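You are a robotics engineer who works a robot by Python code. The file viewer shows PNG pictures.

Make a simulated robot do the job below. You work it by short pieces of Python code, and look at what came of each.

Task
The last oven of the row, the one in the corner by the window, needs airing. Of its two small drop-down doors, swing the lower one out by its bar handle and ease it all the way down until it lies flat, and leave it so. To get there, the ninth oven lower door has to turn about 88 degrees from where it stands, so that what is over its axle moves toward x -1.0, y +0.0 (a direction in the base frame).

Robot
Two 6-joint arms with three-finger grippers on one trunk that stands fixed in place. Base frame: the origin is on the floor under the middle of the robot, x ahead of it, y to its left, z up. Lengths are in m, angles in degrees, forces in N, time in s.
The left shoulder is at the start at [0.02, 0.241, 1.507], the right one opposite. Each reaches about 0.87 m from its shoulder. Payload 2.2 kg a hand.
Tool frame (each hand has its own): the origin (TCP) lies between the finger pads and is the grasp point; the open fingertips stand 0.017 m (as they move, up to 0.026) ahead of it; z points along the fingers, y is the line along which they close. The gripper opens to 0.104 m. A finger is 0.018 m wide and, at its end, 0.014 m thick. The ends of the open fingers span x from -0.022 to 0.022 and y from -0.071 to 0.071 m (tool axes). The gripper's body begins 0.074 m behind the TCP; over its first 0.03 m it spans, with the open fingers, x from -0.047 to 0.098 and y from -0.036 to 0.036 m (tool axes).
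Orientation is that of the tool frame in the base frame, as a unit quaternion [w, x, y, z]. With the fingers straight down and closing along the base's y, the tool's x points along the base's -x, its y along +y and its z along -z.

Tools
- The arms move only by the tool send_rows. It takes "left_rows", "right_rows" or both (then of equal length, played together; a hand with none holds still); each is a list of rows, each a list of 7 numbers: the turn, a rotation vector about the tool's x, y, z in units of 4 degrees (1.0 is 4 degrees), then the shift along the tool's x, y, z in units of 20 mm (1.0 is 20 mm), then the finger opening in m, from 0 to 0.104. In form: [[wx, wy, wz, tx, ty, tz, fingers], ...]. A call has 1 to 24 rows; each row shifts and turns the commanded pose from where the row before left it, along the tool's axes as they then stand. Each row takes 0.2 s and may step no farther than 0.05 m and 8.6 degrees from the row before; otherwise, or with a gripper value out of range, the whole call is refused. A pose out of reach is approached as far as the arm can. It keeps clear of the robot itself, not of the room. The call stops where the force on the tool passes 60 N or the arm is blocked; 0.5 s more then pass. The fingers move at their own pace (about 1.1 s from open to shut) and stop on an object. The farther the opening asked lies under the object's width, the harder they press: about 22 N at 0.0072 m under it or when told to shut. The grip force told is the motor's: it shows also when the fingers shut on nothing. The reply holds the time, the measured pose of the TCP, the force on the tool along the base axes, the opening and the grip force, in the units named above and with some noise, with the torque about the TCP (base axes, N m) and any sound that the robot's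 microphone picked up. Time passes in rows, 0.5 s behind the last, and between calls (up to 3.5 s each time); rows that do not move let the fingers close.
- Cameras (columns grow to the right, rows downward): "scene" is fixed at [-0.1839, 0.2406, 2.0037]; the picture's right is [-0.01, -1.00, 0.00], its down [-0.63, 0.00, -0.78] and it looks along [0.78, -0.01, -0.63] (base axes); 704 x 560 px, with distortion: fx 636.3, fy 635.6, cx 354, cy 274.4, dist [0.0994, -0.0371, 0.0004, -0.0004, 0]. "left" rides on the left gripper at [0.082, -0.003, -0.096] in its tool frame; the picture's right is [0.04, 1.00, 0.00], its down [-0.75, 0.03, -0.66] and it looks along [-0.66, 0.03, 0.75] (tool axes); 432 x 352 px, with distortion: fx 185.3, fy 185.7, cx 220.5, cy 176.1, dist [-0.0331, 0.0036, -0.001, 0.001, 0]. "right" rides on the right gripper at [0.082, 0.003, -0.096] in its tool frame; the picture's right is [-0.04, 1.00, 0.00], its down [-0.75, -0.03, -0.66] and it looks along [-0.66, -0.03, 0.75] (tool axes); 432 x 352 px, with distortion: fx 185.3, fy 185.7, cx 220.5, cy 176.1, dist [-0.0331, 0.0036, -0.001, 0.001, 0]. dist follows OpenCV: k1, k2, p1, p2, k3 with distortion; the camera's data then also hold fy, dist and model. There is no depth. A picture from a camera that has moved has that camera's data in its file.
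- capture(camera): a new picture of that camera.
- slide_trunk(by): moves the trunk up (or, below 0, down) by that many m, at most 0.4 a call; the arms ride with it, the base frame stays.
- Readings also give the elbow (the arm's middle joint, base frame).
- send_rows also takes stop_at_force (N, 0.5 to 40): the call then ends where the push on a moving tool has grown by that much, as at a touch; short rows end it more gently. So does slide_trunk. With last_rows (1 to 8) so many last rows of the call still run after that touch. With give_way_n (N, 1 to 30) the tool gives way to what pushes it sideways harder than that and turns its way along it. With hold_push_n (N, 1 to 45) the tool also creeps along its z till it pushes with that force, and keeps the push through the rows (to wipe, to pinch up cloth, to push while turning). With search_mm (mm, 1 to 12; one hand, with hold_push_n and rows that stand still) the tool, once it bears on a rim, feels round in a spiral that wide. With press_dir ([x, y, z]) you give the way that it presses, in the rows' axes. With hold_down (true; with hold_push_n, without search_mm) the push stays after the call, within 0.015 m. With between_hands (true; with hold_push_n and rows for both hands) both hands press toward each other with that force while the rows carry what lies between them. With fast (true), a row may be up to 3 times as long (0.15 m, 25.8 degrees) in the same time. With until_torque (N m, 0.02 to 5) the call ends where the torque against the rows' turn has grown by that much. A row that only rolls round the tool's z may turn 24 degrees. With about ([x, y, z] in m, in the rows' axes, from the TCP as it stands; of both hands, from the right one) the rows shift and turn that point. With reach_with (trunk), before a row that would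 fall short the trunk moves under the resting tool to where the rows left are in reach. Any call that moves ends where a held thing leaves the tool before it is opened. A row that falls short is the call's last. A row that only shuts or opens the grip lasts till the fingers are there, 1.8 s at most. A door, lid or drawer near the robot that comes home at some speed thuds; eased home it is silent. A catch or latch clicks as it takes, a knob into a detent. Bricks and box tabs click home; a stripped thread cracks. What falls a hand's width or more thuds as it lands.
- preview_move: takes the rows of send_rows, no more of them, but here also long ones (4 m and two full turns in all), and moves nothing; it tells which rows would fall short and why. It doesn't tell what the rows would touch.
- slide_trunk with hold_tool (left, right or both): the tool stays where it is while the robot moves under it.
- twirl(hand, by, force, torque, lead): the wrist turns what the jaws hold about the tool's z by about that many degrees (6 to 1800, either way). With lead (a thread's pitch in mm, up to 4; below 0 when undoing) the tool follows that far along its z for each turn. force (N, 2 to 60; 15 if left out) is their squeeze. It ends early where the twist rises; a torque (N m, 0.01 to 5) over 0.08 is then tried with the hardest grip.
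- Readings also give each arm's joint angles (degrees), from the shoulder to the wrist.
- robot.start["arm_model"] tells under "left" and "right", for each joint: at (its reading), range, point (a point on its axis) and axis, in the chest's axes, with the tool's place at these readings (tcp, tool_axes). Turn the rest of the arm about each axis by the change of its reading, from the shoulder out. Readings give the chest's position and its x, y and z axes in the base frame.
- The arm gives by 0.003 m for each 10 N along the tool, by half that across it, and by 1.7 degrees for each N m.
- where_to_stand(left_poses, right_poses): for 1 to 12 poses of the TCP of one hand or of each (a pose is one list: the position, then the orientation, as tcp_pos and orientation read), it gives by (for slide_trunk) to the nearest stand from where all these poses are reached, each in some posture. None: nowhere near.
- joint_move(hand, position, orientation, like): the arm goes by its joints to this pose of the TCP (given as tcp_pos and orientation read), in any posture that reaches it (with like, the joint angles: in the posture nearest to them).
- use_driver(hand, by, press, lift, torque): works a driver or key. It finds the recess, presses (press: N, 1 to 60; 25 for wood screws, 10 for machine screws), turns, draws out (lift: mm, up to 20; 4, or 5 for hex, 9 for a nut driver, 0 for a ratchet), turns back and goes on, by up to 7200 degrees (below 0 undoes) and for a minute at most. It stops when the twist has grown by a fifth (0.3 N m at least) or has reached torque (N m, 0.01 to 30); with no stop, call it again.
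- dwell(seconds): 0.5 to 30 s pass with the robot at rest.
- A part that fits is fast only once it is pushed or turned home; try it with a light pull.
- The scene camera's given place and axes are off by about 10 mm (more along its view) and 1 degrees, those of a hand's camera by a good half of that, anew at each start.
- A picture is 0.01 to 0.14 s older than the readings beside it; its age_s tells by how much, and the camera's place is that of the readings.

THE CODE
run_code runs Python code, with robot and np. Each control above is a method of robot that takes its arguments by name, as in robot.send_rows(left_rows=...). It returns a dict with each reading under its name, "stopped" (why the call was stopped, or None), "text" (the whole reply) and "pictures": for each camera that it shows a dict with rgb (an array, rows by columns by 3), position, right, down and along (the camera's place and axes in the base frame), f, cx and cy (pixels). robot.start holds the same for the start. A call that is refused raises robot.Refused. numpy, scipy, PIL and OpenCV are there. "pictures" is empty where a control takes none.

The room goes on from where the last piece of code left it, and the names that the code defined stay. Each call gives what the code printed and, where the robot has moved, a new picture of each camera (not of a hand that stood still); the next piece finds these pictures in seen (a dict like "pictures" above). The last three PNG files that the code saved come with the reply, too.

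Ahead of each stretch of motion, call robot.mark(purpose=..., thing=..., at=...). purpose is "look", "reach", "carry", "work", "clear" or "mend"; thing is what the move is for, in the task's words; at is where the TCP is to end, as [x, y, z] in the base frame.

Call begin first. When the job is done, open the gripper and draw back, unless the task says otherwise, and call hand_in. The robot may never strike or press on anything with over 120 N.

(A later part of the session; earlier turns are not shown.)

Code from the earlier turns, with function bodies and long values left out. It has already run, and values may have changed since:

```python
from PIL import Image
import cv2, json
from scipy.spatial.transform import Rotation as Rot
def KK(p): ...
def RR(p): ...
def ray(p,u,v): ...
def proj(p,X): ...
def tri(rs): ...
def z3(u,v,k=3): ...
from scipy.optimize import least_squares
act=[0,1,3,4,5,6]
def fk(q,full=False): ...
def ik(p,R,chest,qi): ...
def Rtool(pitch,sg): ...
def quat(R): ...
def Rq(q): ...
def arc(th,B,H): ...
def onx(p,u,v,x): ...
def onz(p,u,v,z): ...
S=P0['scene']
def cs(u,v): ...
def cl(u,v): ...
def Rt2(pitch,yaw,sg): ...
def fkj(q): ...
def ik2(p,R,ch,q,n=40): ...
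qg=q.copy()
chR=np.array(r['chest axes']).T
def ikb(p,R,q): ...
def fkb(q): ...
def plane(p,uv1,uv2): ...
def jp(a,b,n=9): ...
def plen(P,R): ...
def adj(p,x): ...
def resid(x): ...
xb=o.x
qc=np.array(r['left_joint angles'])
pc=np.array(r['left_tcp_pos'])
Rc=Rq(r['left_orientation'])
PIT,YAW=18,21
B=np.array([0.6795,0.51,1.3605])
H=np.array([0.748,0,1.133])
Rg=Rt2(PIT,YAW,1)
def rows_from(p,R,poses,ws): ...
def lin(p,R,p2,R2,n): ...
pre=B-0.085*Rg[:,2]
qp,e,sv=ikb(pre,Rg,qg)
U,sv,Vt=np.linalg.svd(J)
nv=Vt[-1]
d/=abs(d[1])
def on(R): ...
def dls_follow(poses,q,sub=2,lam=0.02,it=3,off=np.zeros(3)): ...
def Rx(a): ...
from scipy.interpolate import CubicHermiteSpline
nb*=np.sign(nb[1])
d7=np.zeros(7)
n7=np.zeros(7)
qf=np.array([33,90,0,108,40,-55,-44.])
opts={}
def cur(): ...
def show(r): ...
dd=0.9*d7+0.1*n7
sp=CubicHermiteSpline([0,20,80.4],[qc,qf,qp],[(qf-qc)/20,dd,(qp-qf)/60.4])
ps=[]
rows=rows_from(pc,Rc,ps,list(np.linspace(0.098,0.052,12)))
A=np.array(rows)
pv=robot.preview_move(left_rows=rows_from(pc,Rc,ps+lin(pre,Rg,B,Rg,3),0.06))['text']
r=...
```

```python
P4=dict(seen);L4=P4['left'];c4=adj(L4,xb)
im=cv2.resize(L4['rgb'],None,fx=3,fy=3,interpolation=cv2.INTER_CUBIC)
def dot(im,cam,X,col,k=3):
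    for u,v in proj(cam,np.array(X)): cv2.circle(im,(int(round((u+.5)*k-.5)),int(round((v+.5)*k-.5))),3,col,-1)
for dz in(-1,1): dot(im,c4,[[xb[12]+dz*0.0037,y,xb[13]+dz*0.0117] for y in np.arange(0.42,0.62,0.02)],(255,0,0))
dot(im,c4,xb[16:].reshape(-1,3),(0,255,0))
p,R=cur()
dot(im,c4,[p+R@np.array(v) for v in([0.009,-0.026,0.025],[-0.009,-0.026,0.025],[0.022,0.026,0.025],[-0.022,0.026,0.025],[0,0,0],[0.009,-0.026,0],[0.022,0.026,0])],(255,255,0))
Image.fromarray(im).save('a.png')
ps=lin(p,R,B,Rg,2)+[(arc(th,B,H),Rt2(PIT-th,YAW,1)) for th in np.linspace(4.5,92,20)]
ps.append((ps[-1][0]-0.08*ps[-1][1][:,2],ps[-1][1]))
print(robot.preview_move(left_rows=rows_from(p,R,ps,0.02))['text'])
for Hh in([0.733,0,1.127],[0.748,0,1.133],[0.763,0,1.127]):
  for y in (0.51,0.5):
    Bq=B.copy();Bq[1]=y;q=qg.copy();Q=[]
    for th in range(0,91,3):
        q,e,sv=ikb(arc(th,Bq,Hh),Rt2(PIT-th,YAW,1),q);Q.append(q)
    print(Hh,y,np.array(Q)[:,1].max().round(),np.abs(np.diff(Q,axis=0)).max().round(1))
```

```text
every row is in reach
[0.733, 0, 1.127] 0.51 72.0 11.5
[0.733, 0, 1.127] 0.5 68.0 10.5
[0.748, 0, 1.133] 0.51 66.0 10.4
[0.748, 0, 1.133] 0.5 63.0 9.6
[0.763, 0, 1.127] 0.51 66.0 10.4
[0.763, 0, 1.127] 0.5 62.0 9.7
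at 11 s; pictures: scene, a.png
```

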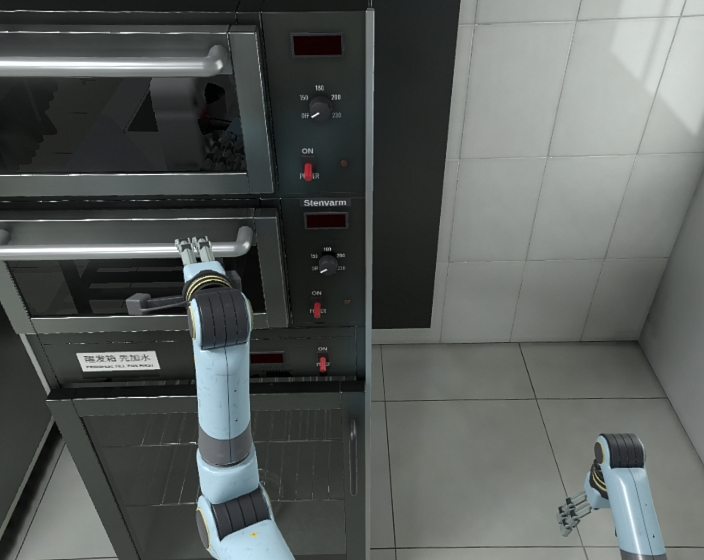

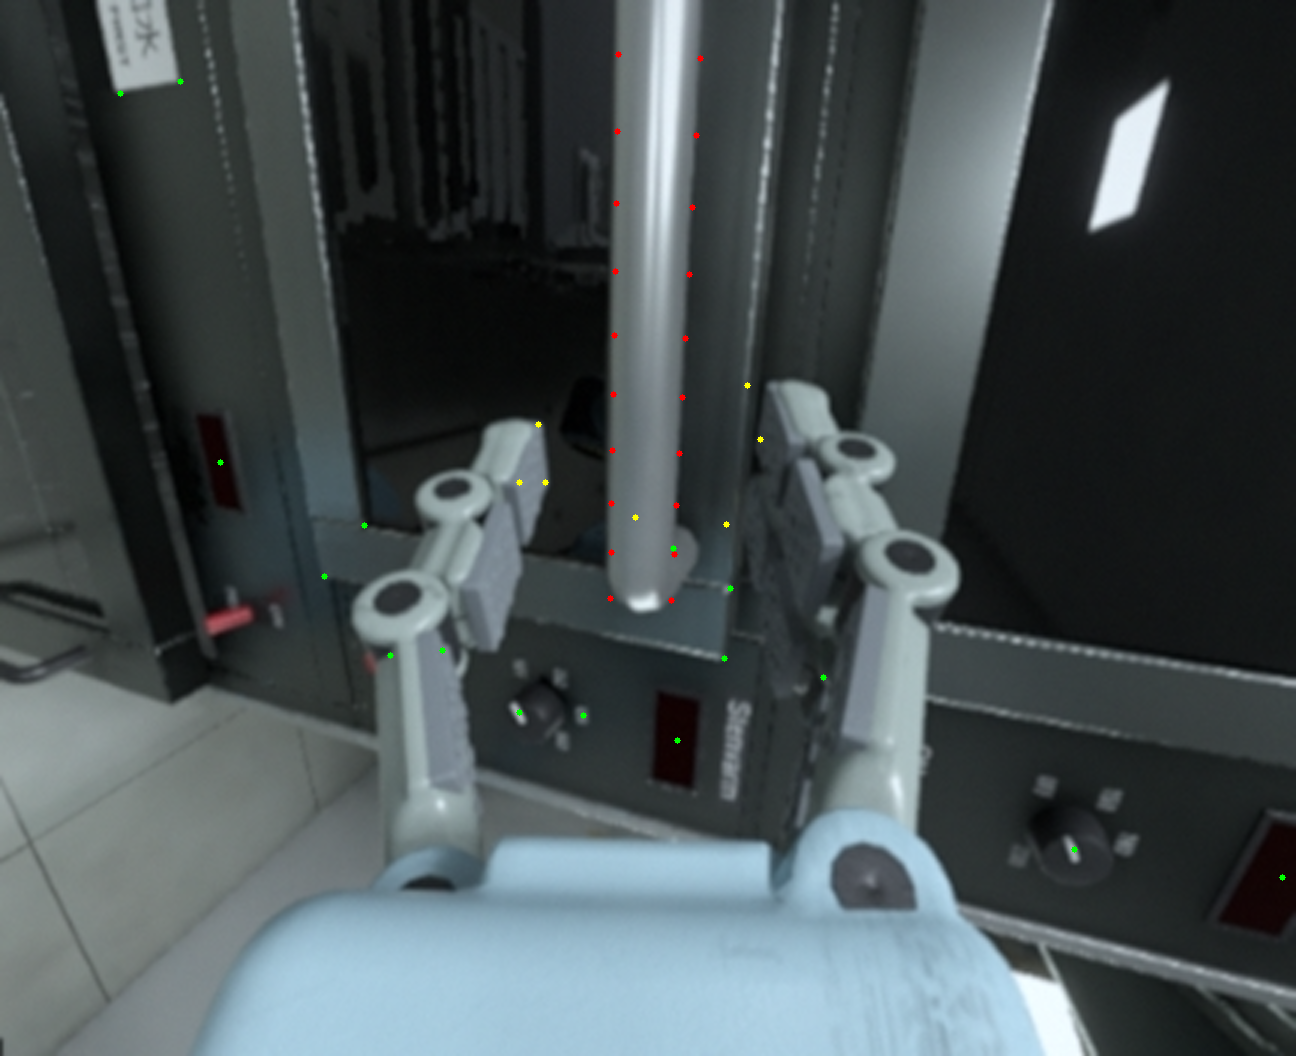

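```python
B=np.array([0.678,0.505,1.360]);p,R=cur()
robot.mark(purpose='reach',thing="bar handle of the last oven's lower door",at=[float(x) for x in B])
rows=rows_from(p,R,lin(p,R,B,Rg,[0.2,0.45,0.68,0.85,0.95,1.0]),[0.052,0.052,0.052,0.048,0.044,0.04])+[[0,0,0,0,0,0,0.0]]
r=robot.send_rows(left_rows=rows);print(r['text'])
```

```text
t: 13.1
left_tcp_pos: [0.6774, 0.5059, 1.3588]
left_orientation: [0.302, 0.487, 0.639, 0.513]
left_ft_force: [-4.2, -2.1, 0.6]
left_wrist_torque: [0.0, 0.12, 0.03]
left_width: 0.025
left_finger_force: 22.1
left_joint angles: [75.9, 26.9, 0.0, 82.6, 5.8, -83.3, -91.1]
left_elbow: [0.3371, 0.3991, 1.1419]
right_tcp_pos: [0.5106, -0.2415, 0.7944]
right_orientation: [-0.019, 0.0, 1.0, 0.0]
right_ft_force: [0.8, -0.4, -0.6]
right_wrist_torque: [-0.05, 0.03, 0.03]
right_width: 0.1039
right_finger_force: 0.1
right_joint angles: [29.5, 0.0, 0.0, 86.6, -0.1, -115.1, 0.0]
right_elbow: [0.2135, -0.24, 0.9121]
left joints allow a turn about the tool's z of: [80.0, -260.0]
trunk travel left (down, up): [-0.399, 0.343]
chest position: [0.0152, -0.0003, 1.2065]
chest axes: [[0.9984, 0.0001, -0.0563], [-0.0001, 1.0, -0.0001], [0.0563, 0.0001, 0.9984]]
at 13 s; pictures: scene, left
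```

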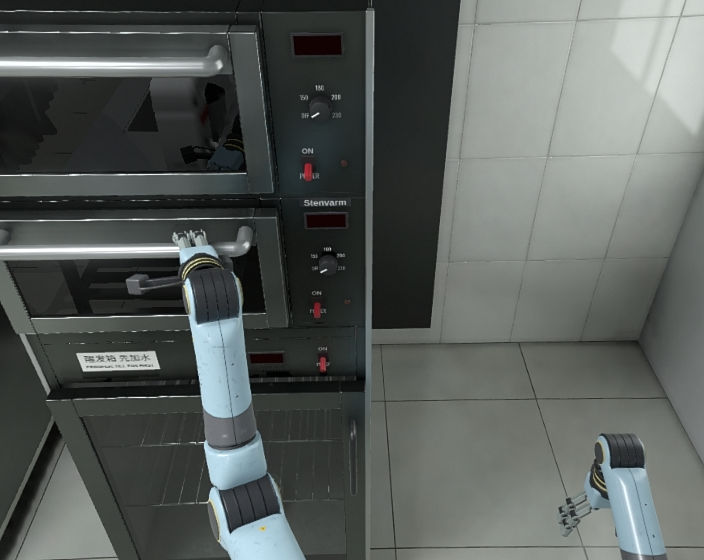

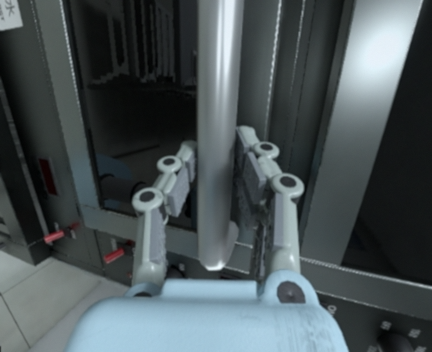

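```python
P5=dict(seen)
log=[(0,B.copy(),r)]
cmd=(B.copy(),Rg.copy())
H=np.array([0.748,0,1.131])
ps=[(arc(th,B,H),Rt2(PIT-th,YAW,1)) for th in (0.7,2,4,6.5,9,11.5,13.7,15)]
robot.mark(purpose='work',thing="lower door of the last oven",at=[float(x) for x in arc(88,B,H)])
r=robot.send_rows(left_rows=rows_from(*cmd,ps,0.0));cmd=ps[-1];log.append((15,cmd[0],r));print(r['text'])
def rep(th):
    p,R=cur();rad=p-H;rad[1]=0;rr=np.linalg.norm(rad);rad/=rr;tan=np.array([-rad[2],0,rad[0]]);f=np.array(r['left_ft_force'])
    print(th,'err',(p-cmd[0]).round(4),'r',round(rr,4),'Frad',round(f@rad,1),'Ftan',round(f@tan,1),'roterr',np.degrees(Rot.from_matrix(R@cmd[1].T).as_rotvec()).round(2))
rep(15)
```

```text
t: 15.2
left_tcp_pos: [0.6225, 0.5043, 1.3345]
left_orientation: [0.385, 0.419, 0.59, 0.572]
left_ft_force: [4.6, 0.2, 0.9]
left_wrist_torque: [0.31, -0.16, -0.01]
left_width: 0.025
left_finger_force: 22.0
left_joint angles: [56.2, 39.7, 0.0, 104.1, 13.5, -72.0, -73.0]
left_elbow: [0.2636, 0.4602, 1.0713]
right_tcp_pos: [0.512, -0.2412, 0.7942]
right_orientation: [-0.02, 0.0, 1.0, 0.0]
right_ft_force: [-0.3, 0.9, 0.1]
right_wrist_torque: [0.04, -0.03, 0.01]
right_width: 0.1039
right_finger_force: 0.1
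right_joint angles: [29.6, 0.0, 0.0, 86.5, -0.1, -115.1, 0.0]
right_elbow: [0.2135, -0.24, 0.9121]
left joints allow a turn about the tool's z of: [100.0, -240.0]
trunk travel left (down, up): [-0.399, 0.343]
chest position: [0.0151, 0.0001, 1.2063]
chest axes: [[0.9984, -0.0001, -0.0573], [0.0001, 1.0, -0.0001], [0.0573, 0.0001, 0.9984]]
15 err [ 0.0014 -0.0007  0.0004] r 0.2391 Frad -1.6 Ftan -4.4 roterr [ 0.35  0.1  -0.37]
at 15 s; pictures: scene, left
```

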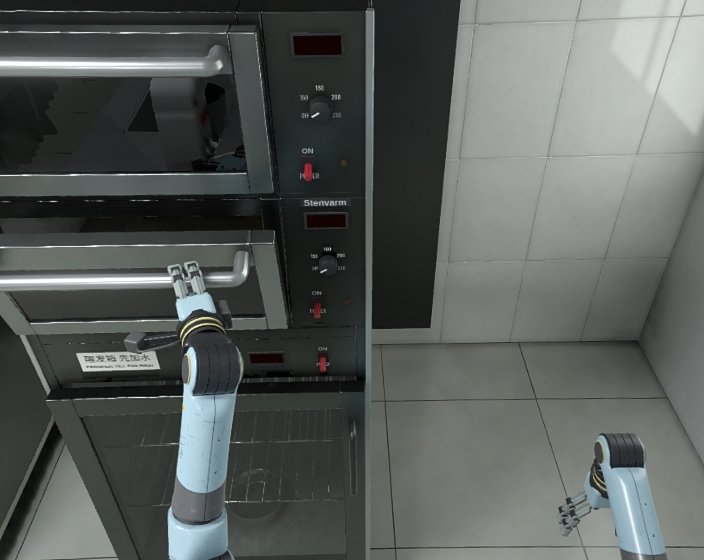

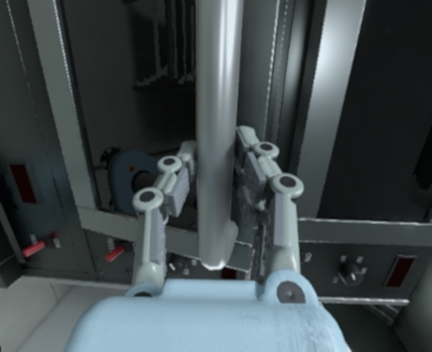

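```python
H=np.array([0.749,0,1.131])
ps=[(arc(th,B,H),Rt2(PIT-th,YAW,1)) for th in (16.3,18.7,21.5,24.5,27.5,30.5,33.5,36.5,39.3,41.7,43)]
r=robot.send_rows(left_rows=rows_from(*cmd,ps,0.0));cmd=ps[-1];log.append((43,cmd[0],r));show(r);rep(43)
print([l for l in r['text'].split('\n') if 'sound' in l or 'heard' in l])
```

```text
17.9 None [0.5398, 0.5035, 1.2504] [0.516, 0.264, 0.481, 0.658] F [-0.2, -1.5, 0.3] T [0.26, -0.06, 0.18] w 0.025 21.7 [11.4, 65.6, 0.0, 121.2, -31.6, -49.4, 3.2] [0.0147, 0.0006, 1.2061]
43 err [-0.0011 -0.0015  0.0003] r 0.2409 Frad 0.3 Ftan -0.2 roterr [ 0.21 -0.15  0.24]
[]
at 18 s; pictures: scene, left
```

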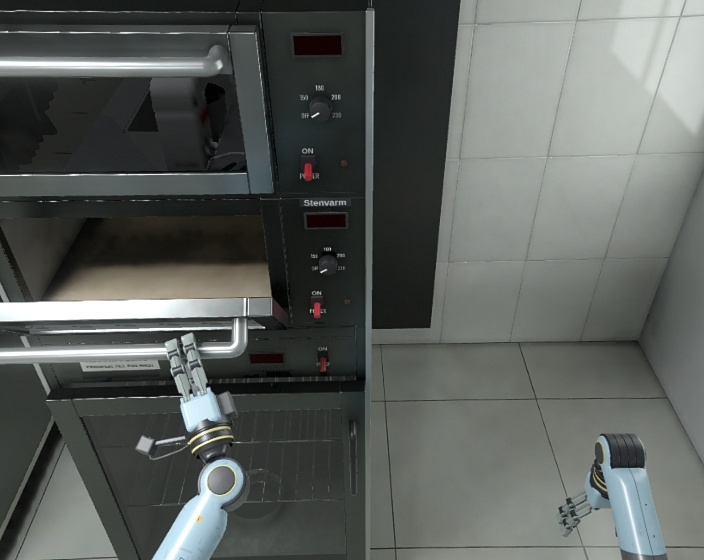

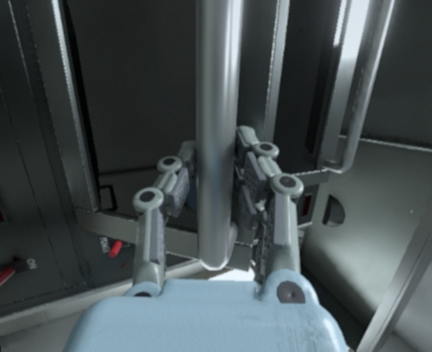

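```python
ps=[(arc(th,B,H),Rt2(PIT-th,YAW,1)) for th in (44.3,46.5,49,52,55,58,61,64,67,70,73,76,78.6,80.7,82)]
rows=rows_from(*cmd,ps,0.0);pv=robot.preview_move(left_rows=rows)['text'];print(pv)
if 'every row' in pv:
    r=robot.send_rows(left_rows=rows);cmd=ps[-1];log.append((82,cmd[0],r));print(r['text']);rep(82)
```

```text
every row is in reach
t: 21.4
left_tcp_pos: [0.5066, 0.5043, 1.0937]
left_orientation: [0.645, 0.026, 0.278, 0.711]
left_ft_force: [-13.7, -2.3, 0.6]
left_wrist_torque: [0.04, -0.18, 0.54]
left_width: 0.0246
left_finger_force: 22.1
left_joint angles: [11.0, 28.5, 0.0, 87.2, -127.9, -61.2, 78.4]
left_elbow: [0.1056, 0.4064, 0.91]
right_tcp_pos: [0.5091, -0.2412, 0.7958]
right_orientation: [-0.018, 0.0, 1.0, 0.0]
right_ft_force: [-0.1, -0.4, 0.0]
right_wrist_torque: [0.01, 0.05, -0.02]
right_width: 0.1039
right_finger_force: 0.1
right_joint angles: [29.5, 0.0, 0.0, 86.6, 0.0, -115.1, 0.0]
right_elbow: [0.2135, -0.24, 0.9121]
left joints allow a turn about the tool's z of: [250.0, -90.0]
trunk travel left (down, up): [-0.399, 0.343]
chest position: [0.0121, -0.0002, 1.2066]
chest axes: [[0.9985, 0.0002, -0.0548], [-0.0002, 1.0, -0.0001], [0.0548, 0.0001, 0.9985]]
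82 err [-0.0057 -0.0007  0.0011] r 0.2453 Frad 13.4 Ftan -2.7 roterr [ 0.12 -0.59  0.76]
at 21 s; pictures: scene, left
```

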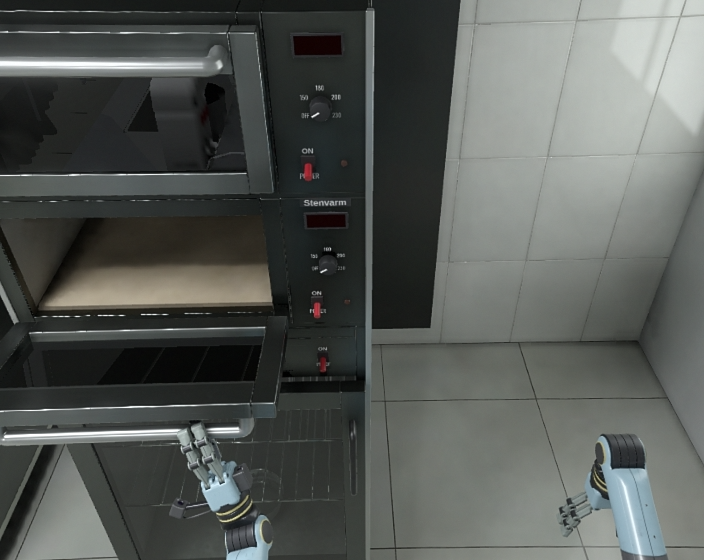

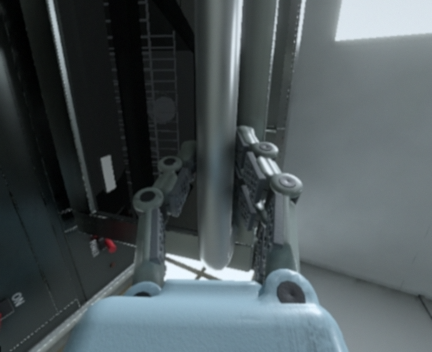

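```python
P6=dict(seen)
Pm=np.array([np.array(l[2]['left_tcp_pos'])+np.array(l[2]['left_ft_force'])*0.00005 for l in log])[:,[0,2]]
o=least_squares(lambda x:np.linalg.norm(Pm-x[:2],axis=1)-x[2],[0.75,1.13,0.24]);print(o.x,o.fun)
an=np.degrees(np.arctan2(-(Pm[:,0]-o.x[0]),Pm[:,1]-o.x[1]));print(an-an[0])
H2=np.array([o.x[0],0,o.x[1]])
cS=adj(S,xb)
im=cv2.resize(P6['scene']['rgb'],None,fx=4,fy=4,interpolation=cv2.INTER_CUBIC)
cor=[np.array(v) for v in([0.7327,0.3667,1.3889],[0.7625,0.3667,1.3889],[0.7625,0.3667,1.127],[0.7327,0.3667,1.127],[0.6785,0.6,1.3613])]
for th,col in((an[-1]-an[0],(255,0,0)),(88,(0,255,0))): dot(im,cS,[arc(th,c,H2) for c in cor],col,4)
Image.fromarray(im[1120:1920,300:1400]).save('a.png')
Image.fromarray(np.hstack([P5['left']['rgb'],P6['left']['rgb']])).resize((1728,704),Image.BICUBIC).save('b.png')
```

```text
[0.7518886  1.12288839 0.24765436] [-1.70366700e-04  2.98191092e-04 -1.69298514e-04  4.14741224e-05]
[ 0.         13.82499944 41.41547476 79.19277571]
at 21 s; pictures: a.png, b.png
```

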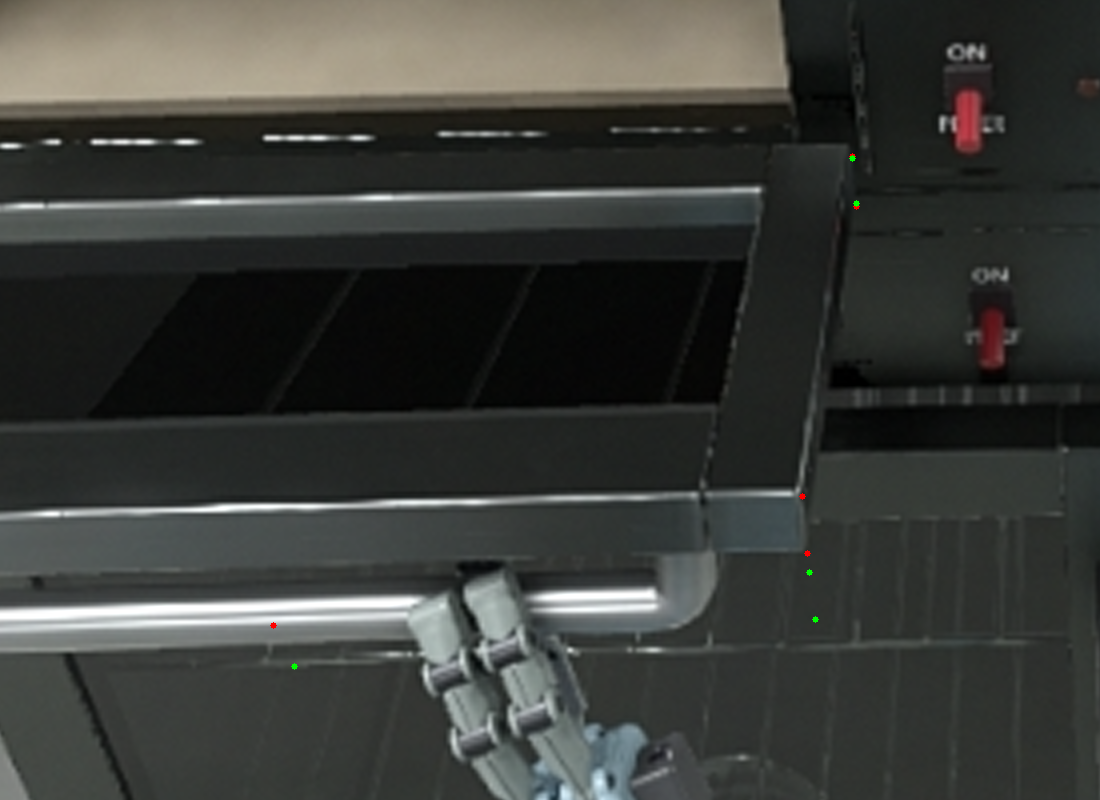

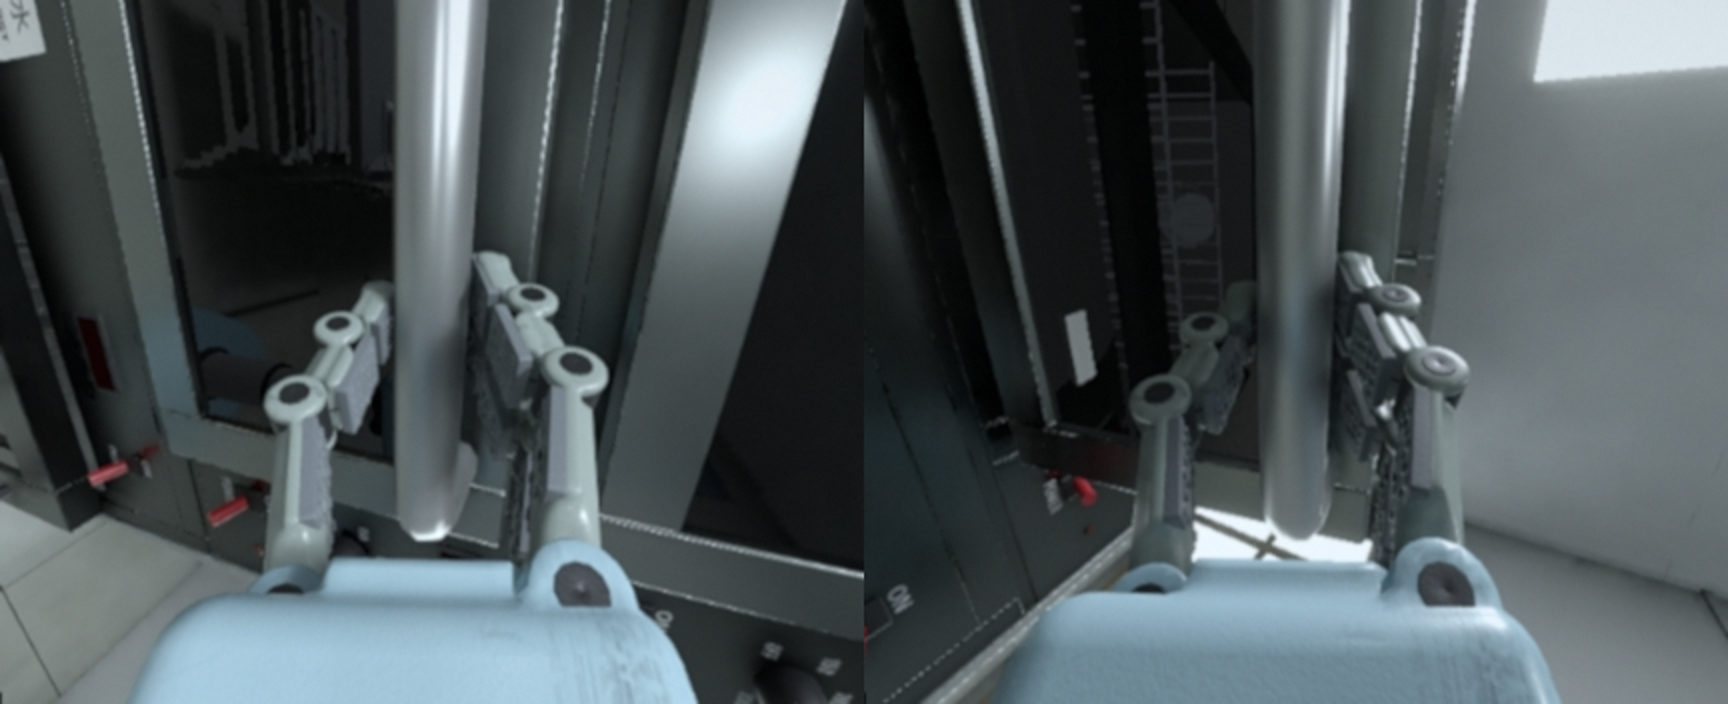

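```python
B2=np.array([Pm[0,0],0.505,Pm[0,1]])
def pose2(th): return (arc(th,B2,H2)+[0.001,0,0],Rt2(PIT-82-(th-79.5),YAW,1))
ps=[pose2(th) for th in (80.3,82,83.7,85,86)]
r=robot.send_rows(left_rows=rows_from(*cmd,ps,0.0));cmd=ps[-1];H=H2;show(r);rep(86)
if np.linalg.norm(r['left_ft_force'])<9:
    ps=[pose2(th) for th in np.arange(86.5,91.6,0.5)]
    r=robot.send_rows(left_rows=rows_from(*cmd,ps,0.0),stop_at_force=6);print(r['text'])
p,R=cur();print('angle',np.degrees(np.arctan2(-(p[0]-H2[0]),p[2]-H2[2]))-an[0])
```

```text
22.7 None [0.5112, 0.5034, 1.0655] [0.66, -0.009, 0.243, 0.711] F [-3.3, -3.2, -0.3] T [0.01, -0.13, 0.31] w 0.0246 21.9 [15.6, 24.6, 0.0, 76.3, -135.7, -70.1, 88.0] [0.0149, 0.0003, 1.2072]
86 err [-0.0011 -0.0016  0.0007] r 0.2474 Frad 3.3 Ftan -0.5 roterr [ 0.27 -0.01  0.57]
t: 24.5
left_tcp_pos: [0.5117, 0.503, 1.0598]
left_orientation: [0.665, -0.022, 0.226, 0.712]
left_ft_force: [-0.8, -3.1, 0.4]
left_wrist_torque: [0.24, 0.08, 0.36]
left_width: 0.0246
left_finger_force: 21.8
left_joint angles: [18.0, 23.5, 0.0, 71.6, -138.1, -74.0, 90.9]
left_elbow: [0.1438, 0.3765, 0.9089]
right_tcp_pos: [0.5088, -0.2427, 0.7941]
right_orientation: [-0.019, 0.001, 1.0, -0.001]
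right_ft_force: [-0.6, -0.2, 0.0]
right_wrist_torque: [0.04, 0.01, -0.01]
right_width: 0.1039
right_finger_force: 0.1
right_joint angles: [29.5, 0.0, 0.0, 86.6, 0.0, -115.2, 0.0]
right_elbow: [0.2135, -0.24, 0.9121]
left joints allow a turn about the tool's z of: [260.0, -80.0]
trunk travel left (down, up): [-0.399, 0.343]
chest position: [0.015, 0.0002, 1.2071]
chest axes: [[0.9984, -0.0002, -0.0562], [0.0002, 1.0, 0.0003], [0.0562, -0.0003, 0.9984]]
stopped in row 7 (left hand): the force on the tool changed by as much as was asked; the commanded pose now lies on the row's line, as far along as the tool got
angle 87.14930550696104
at 25 s; pictures: scene, left
```

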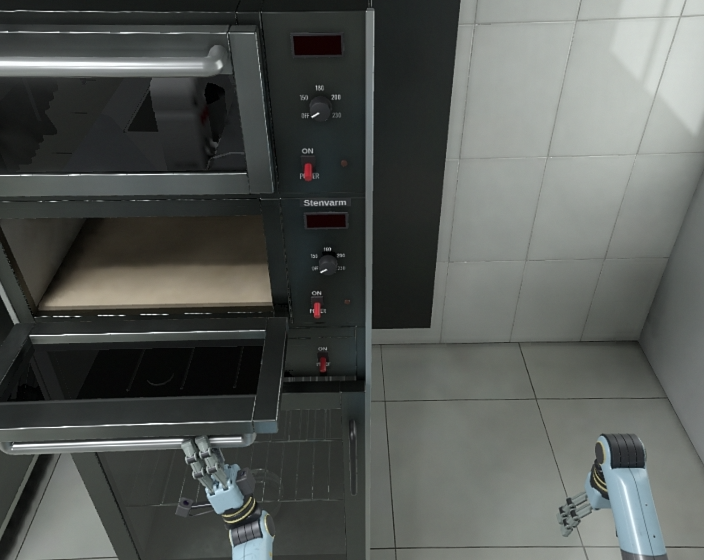

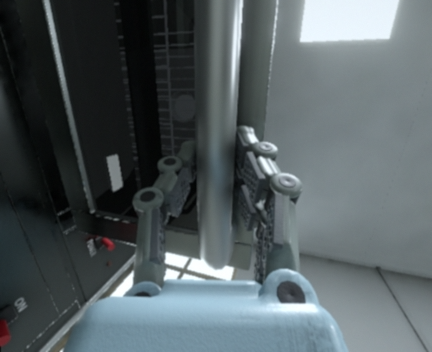

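```python
P7=dict(seen)
def crop(P,f,dots=True):
    im=cv2.resize(P['scene']['rgb'],None,fx=8,fy=8,interpolation=cv2.INTER_CUBIC)
    im=np.clip(im.astype(float)*1.8,0,255).astype(np.uint8)
    if dots:
        for th,col in((85,(255,0,0)),(88,(0,255,0)),(91,(0,128,255))): dot(im,cS,[arc(th,c,H2) for c in cor],col,8)
    Image.fromarray(im[2400:3680,1600:2480]).save(f)
crop(P7,'a.png')
```

```text
at 25 s; pictures: a.png
```

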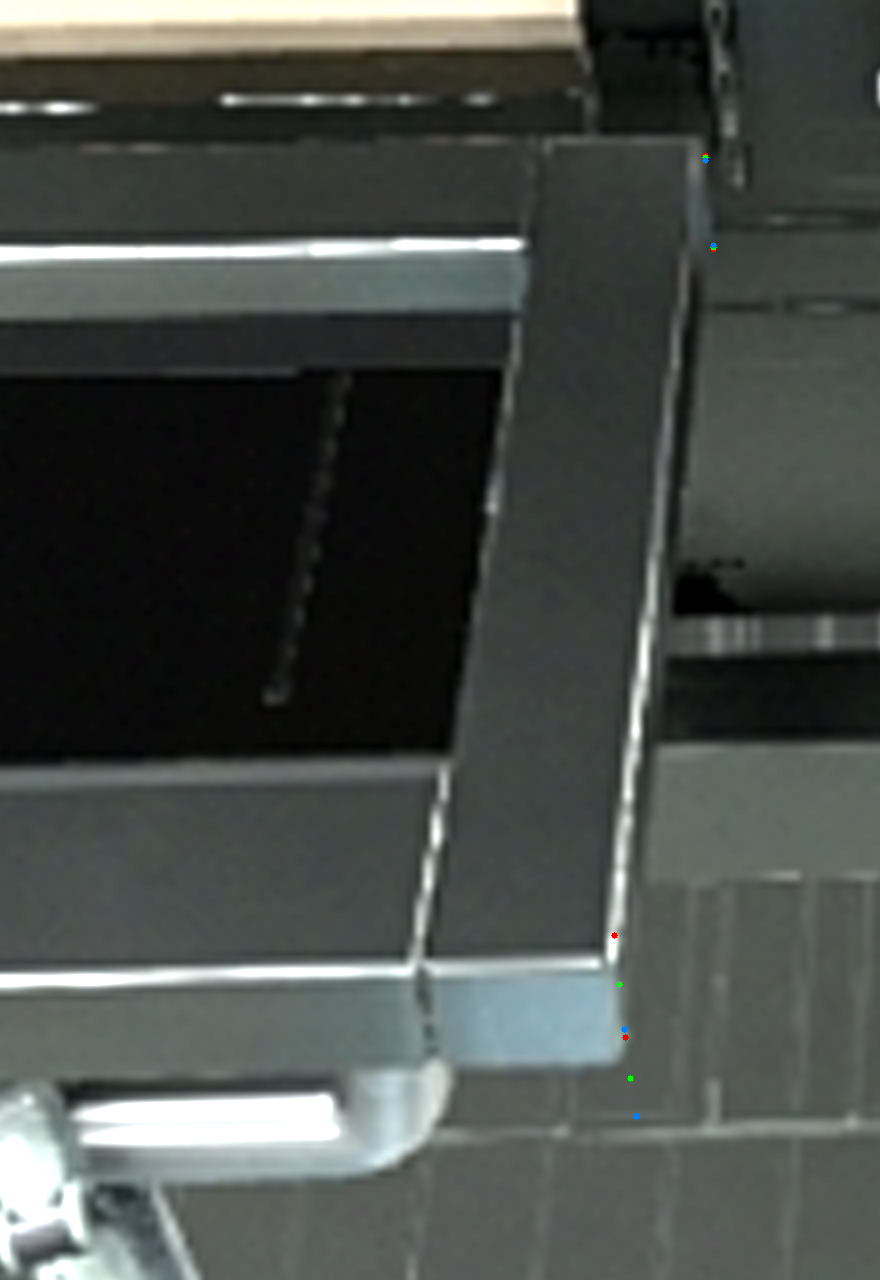

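```python
p,R=cur();z=R[:,2]
ps=[(p,R),(p-0.006*z,R),(p-0.02*z,R),(p-0.04*z,R),(p-0.06*z+[-0.004,0,0],R),(p-0.075*z+[-0.02,0,0],R),(p-0.083*z+[-0.045,0,0],R),(p-0.085*z+[-0.07,0,0],R),(p-0.085*z+[-0.085,0,0],R)]
rows=rows_from(p,R,ps,[0.048,0.048,0.048,0.05,0.06,0.075,0.09,0.104,0.104])
pv=robot.preview_move(left_rows=rows)['text'];print(pv,ps[-1][0])
if 'every row' in pv:
    rows[0]=[0,0,0,0,0,0,0.048]
    robot.mark(purpose='clear',thing="bar handle of the last oven's lower door",at=[float(x) for x in ps[-1][0]])
    r=robot.send_rows(left_rows=rows);print(r['text'])
```

```text
every row is in reach [0.40383025 0.4731796  0.98355881]
t: 27.2
left_tcp_pos: [0.4052, 0.4762, 0.9817]
left_orientation: [0.671, -0.028, 0.23, 0.704]
left_ft_force: [0.2, -0.4, -0.3]
left_wrist_torque: [0.02, 0.01, 0.03]
left_width: 0.1039
left_finger_force: 0.1
left_joint angles: [-0.4, 21.9, 0.0, 81.0, -137.4, -84.3, 91.7]
left_elbow: [0.0458, 0.3698, 0.8838]
right_tcp_pos: [0.5089, -0.2423, 0.7943]
right_orientation: [-0.019, 0.0, 1.0, -0.001]
right_ft_force: [-0.4, -0.6, -0.1]
right_wrist_torque: [-0.03, 0.02, 0.01]
right_width: 0.1039
right_finger_force: 0.0
right_joint angles: [29.5, 0.0, 0.0, 86.6, 0.0, -115.1, 0.0]
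right_elbow: [0.2135, -0.24, 0.9121]
left joints allow a turn about the tool's z of: [260.0, -80.0]
trunk travel left (down, up): [-0.399, 0.343]
chest position: [0.0149, 0.0006, 1.2072]
chest axes: [[0.9984, -0.0001, -0.0561], [0.0001, 1.0, -0.0001], [0.0561, 0.0001, 0.9984]]
at 27 s; pictures: scene, left
```

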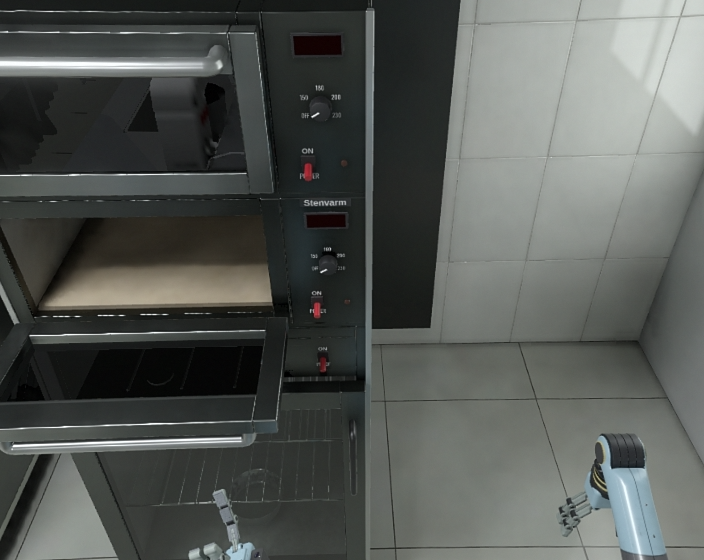

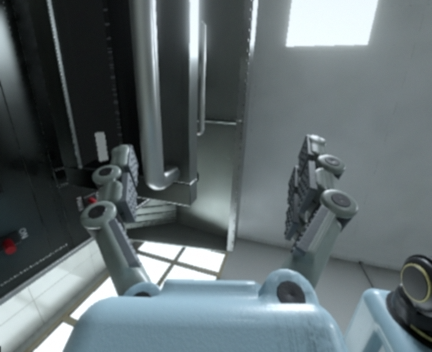

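```python
P8=robot.capture(camera='scene')['pictures'];crop(P8,'a.png')
for P in (P7,seen,P8):
    g=P['scene']['rgb'].astype(float).mean(2);print(g[416:437,258:272].mean(1).round().astype(int))
c8=adj(seen['left'],xb);im=cv2.resize(seen['left']['rgb'],None,fx=6,fy=6,interpolation=cv2.INTER_CUBIC)
for th,col in((85,(255,0,0)),(88,(0,255,0)),(91,(0,128,255))): dot(im,c8,[arc(th,c,H2) for c in cor],col,6)
Image.fromarray(im[400:1500,300:1500]).save('b.png')
```

```text
[ 41  41  39  59 105  95  88  89  89  90  90  91  90  90  90  90  87  63
  49  50  50]
[ 41  41  39  59 105  97  67  68  69  69  69  69  69  68  68  68  70  62
  49  50  51]
[ 41  41  39  59 105  97  67  68  69  69  69  69  69  68  68  68  70  62
  49  50  51]
at 27 s; pictures: a.png, b.png
```

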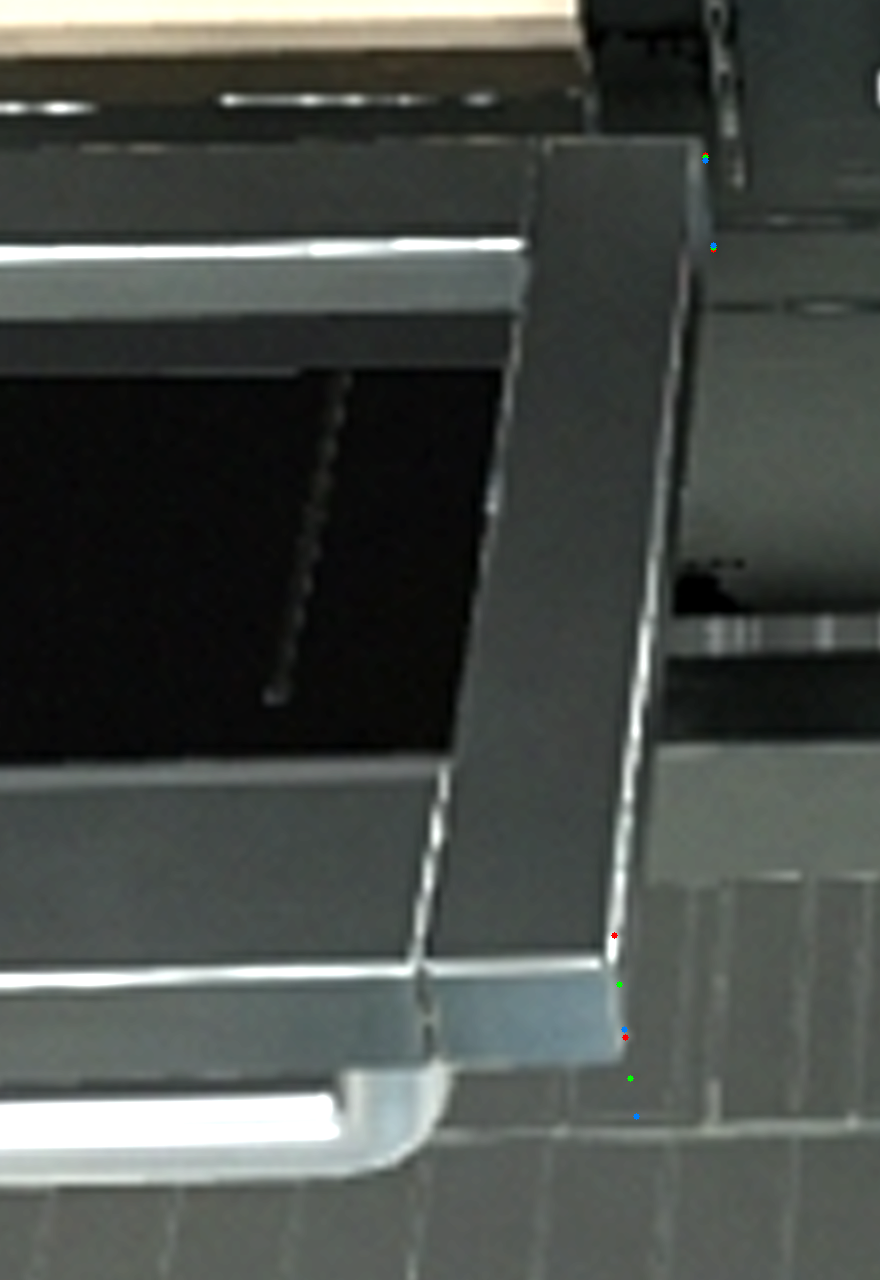

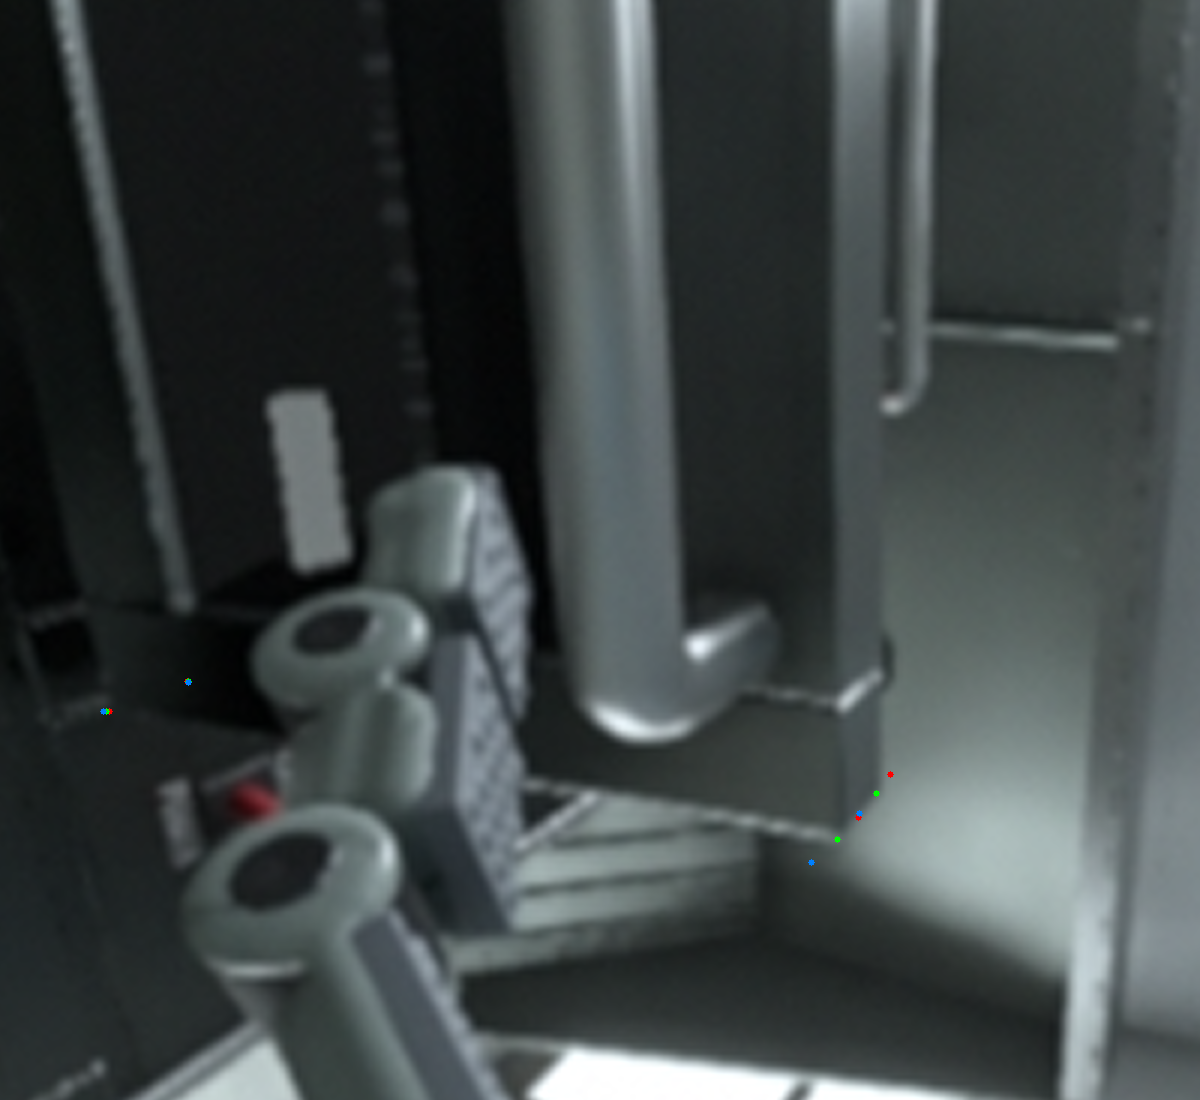

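Request:
hand_in()

```text
Handed in.
```

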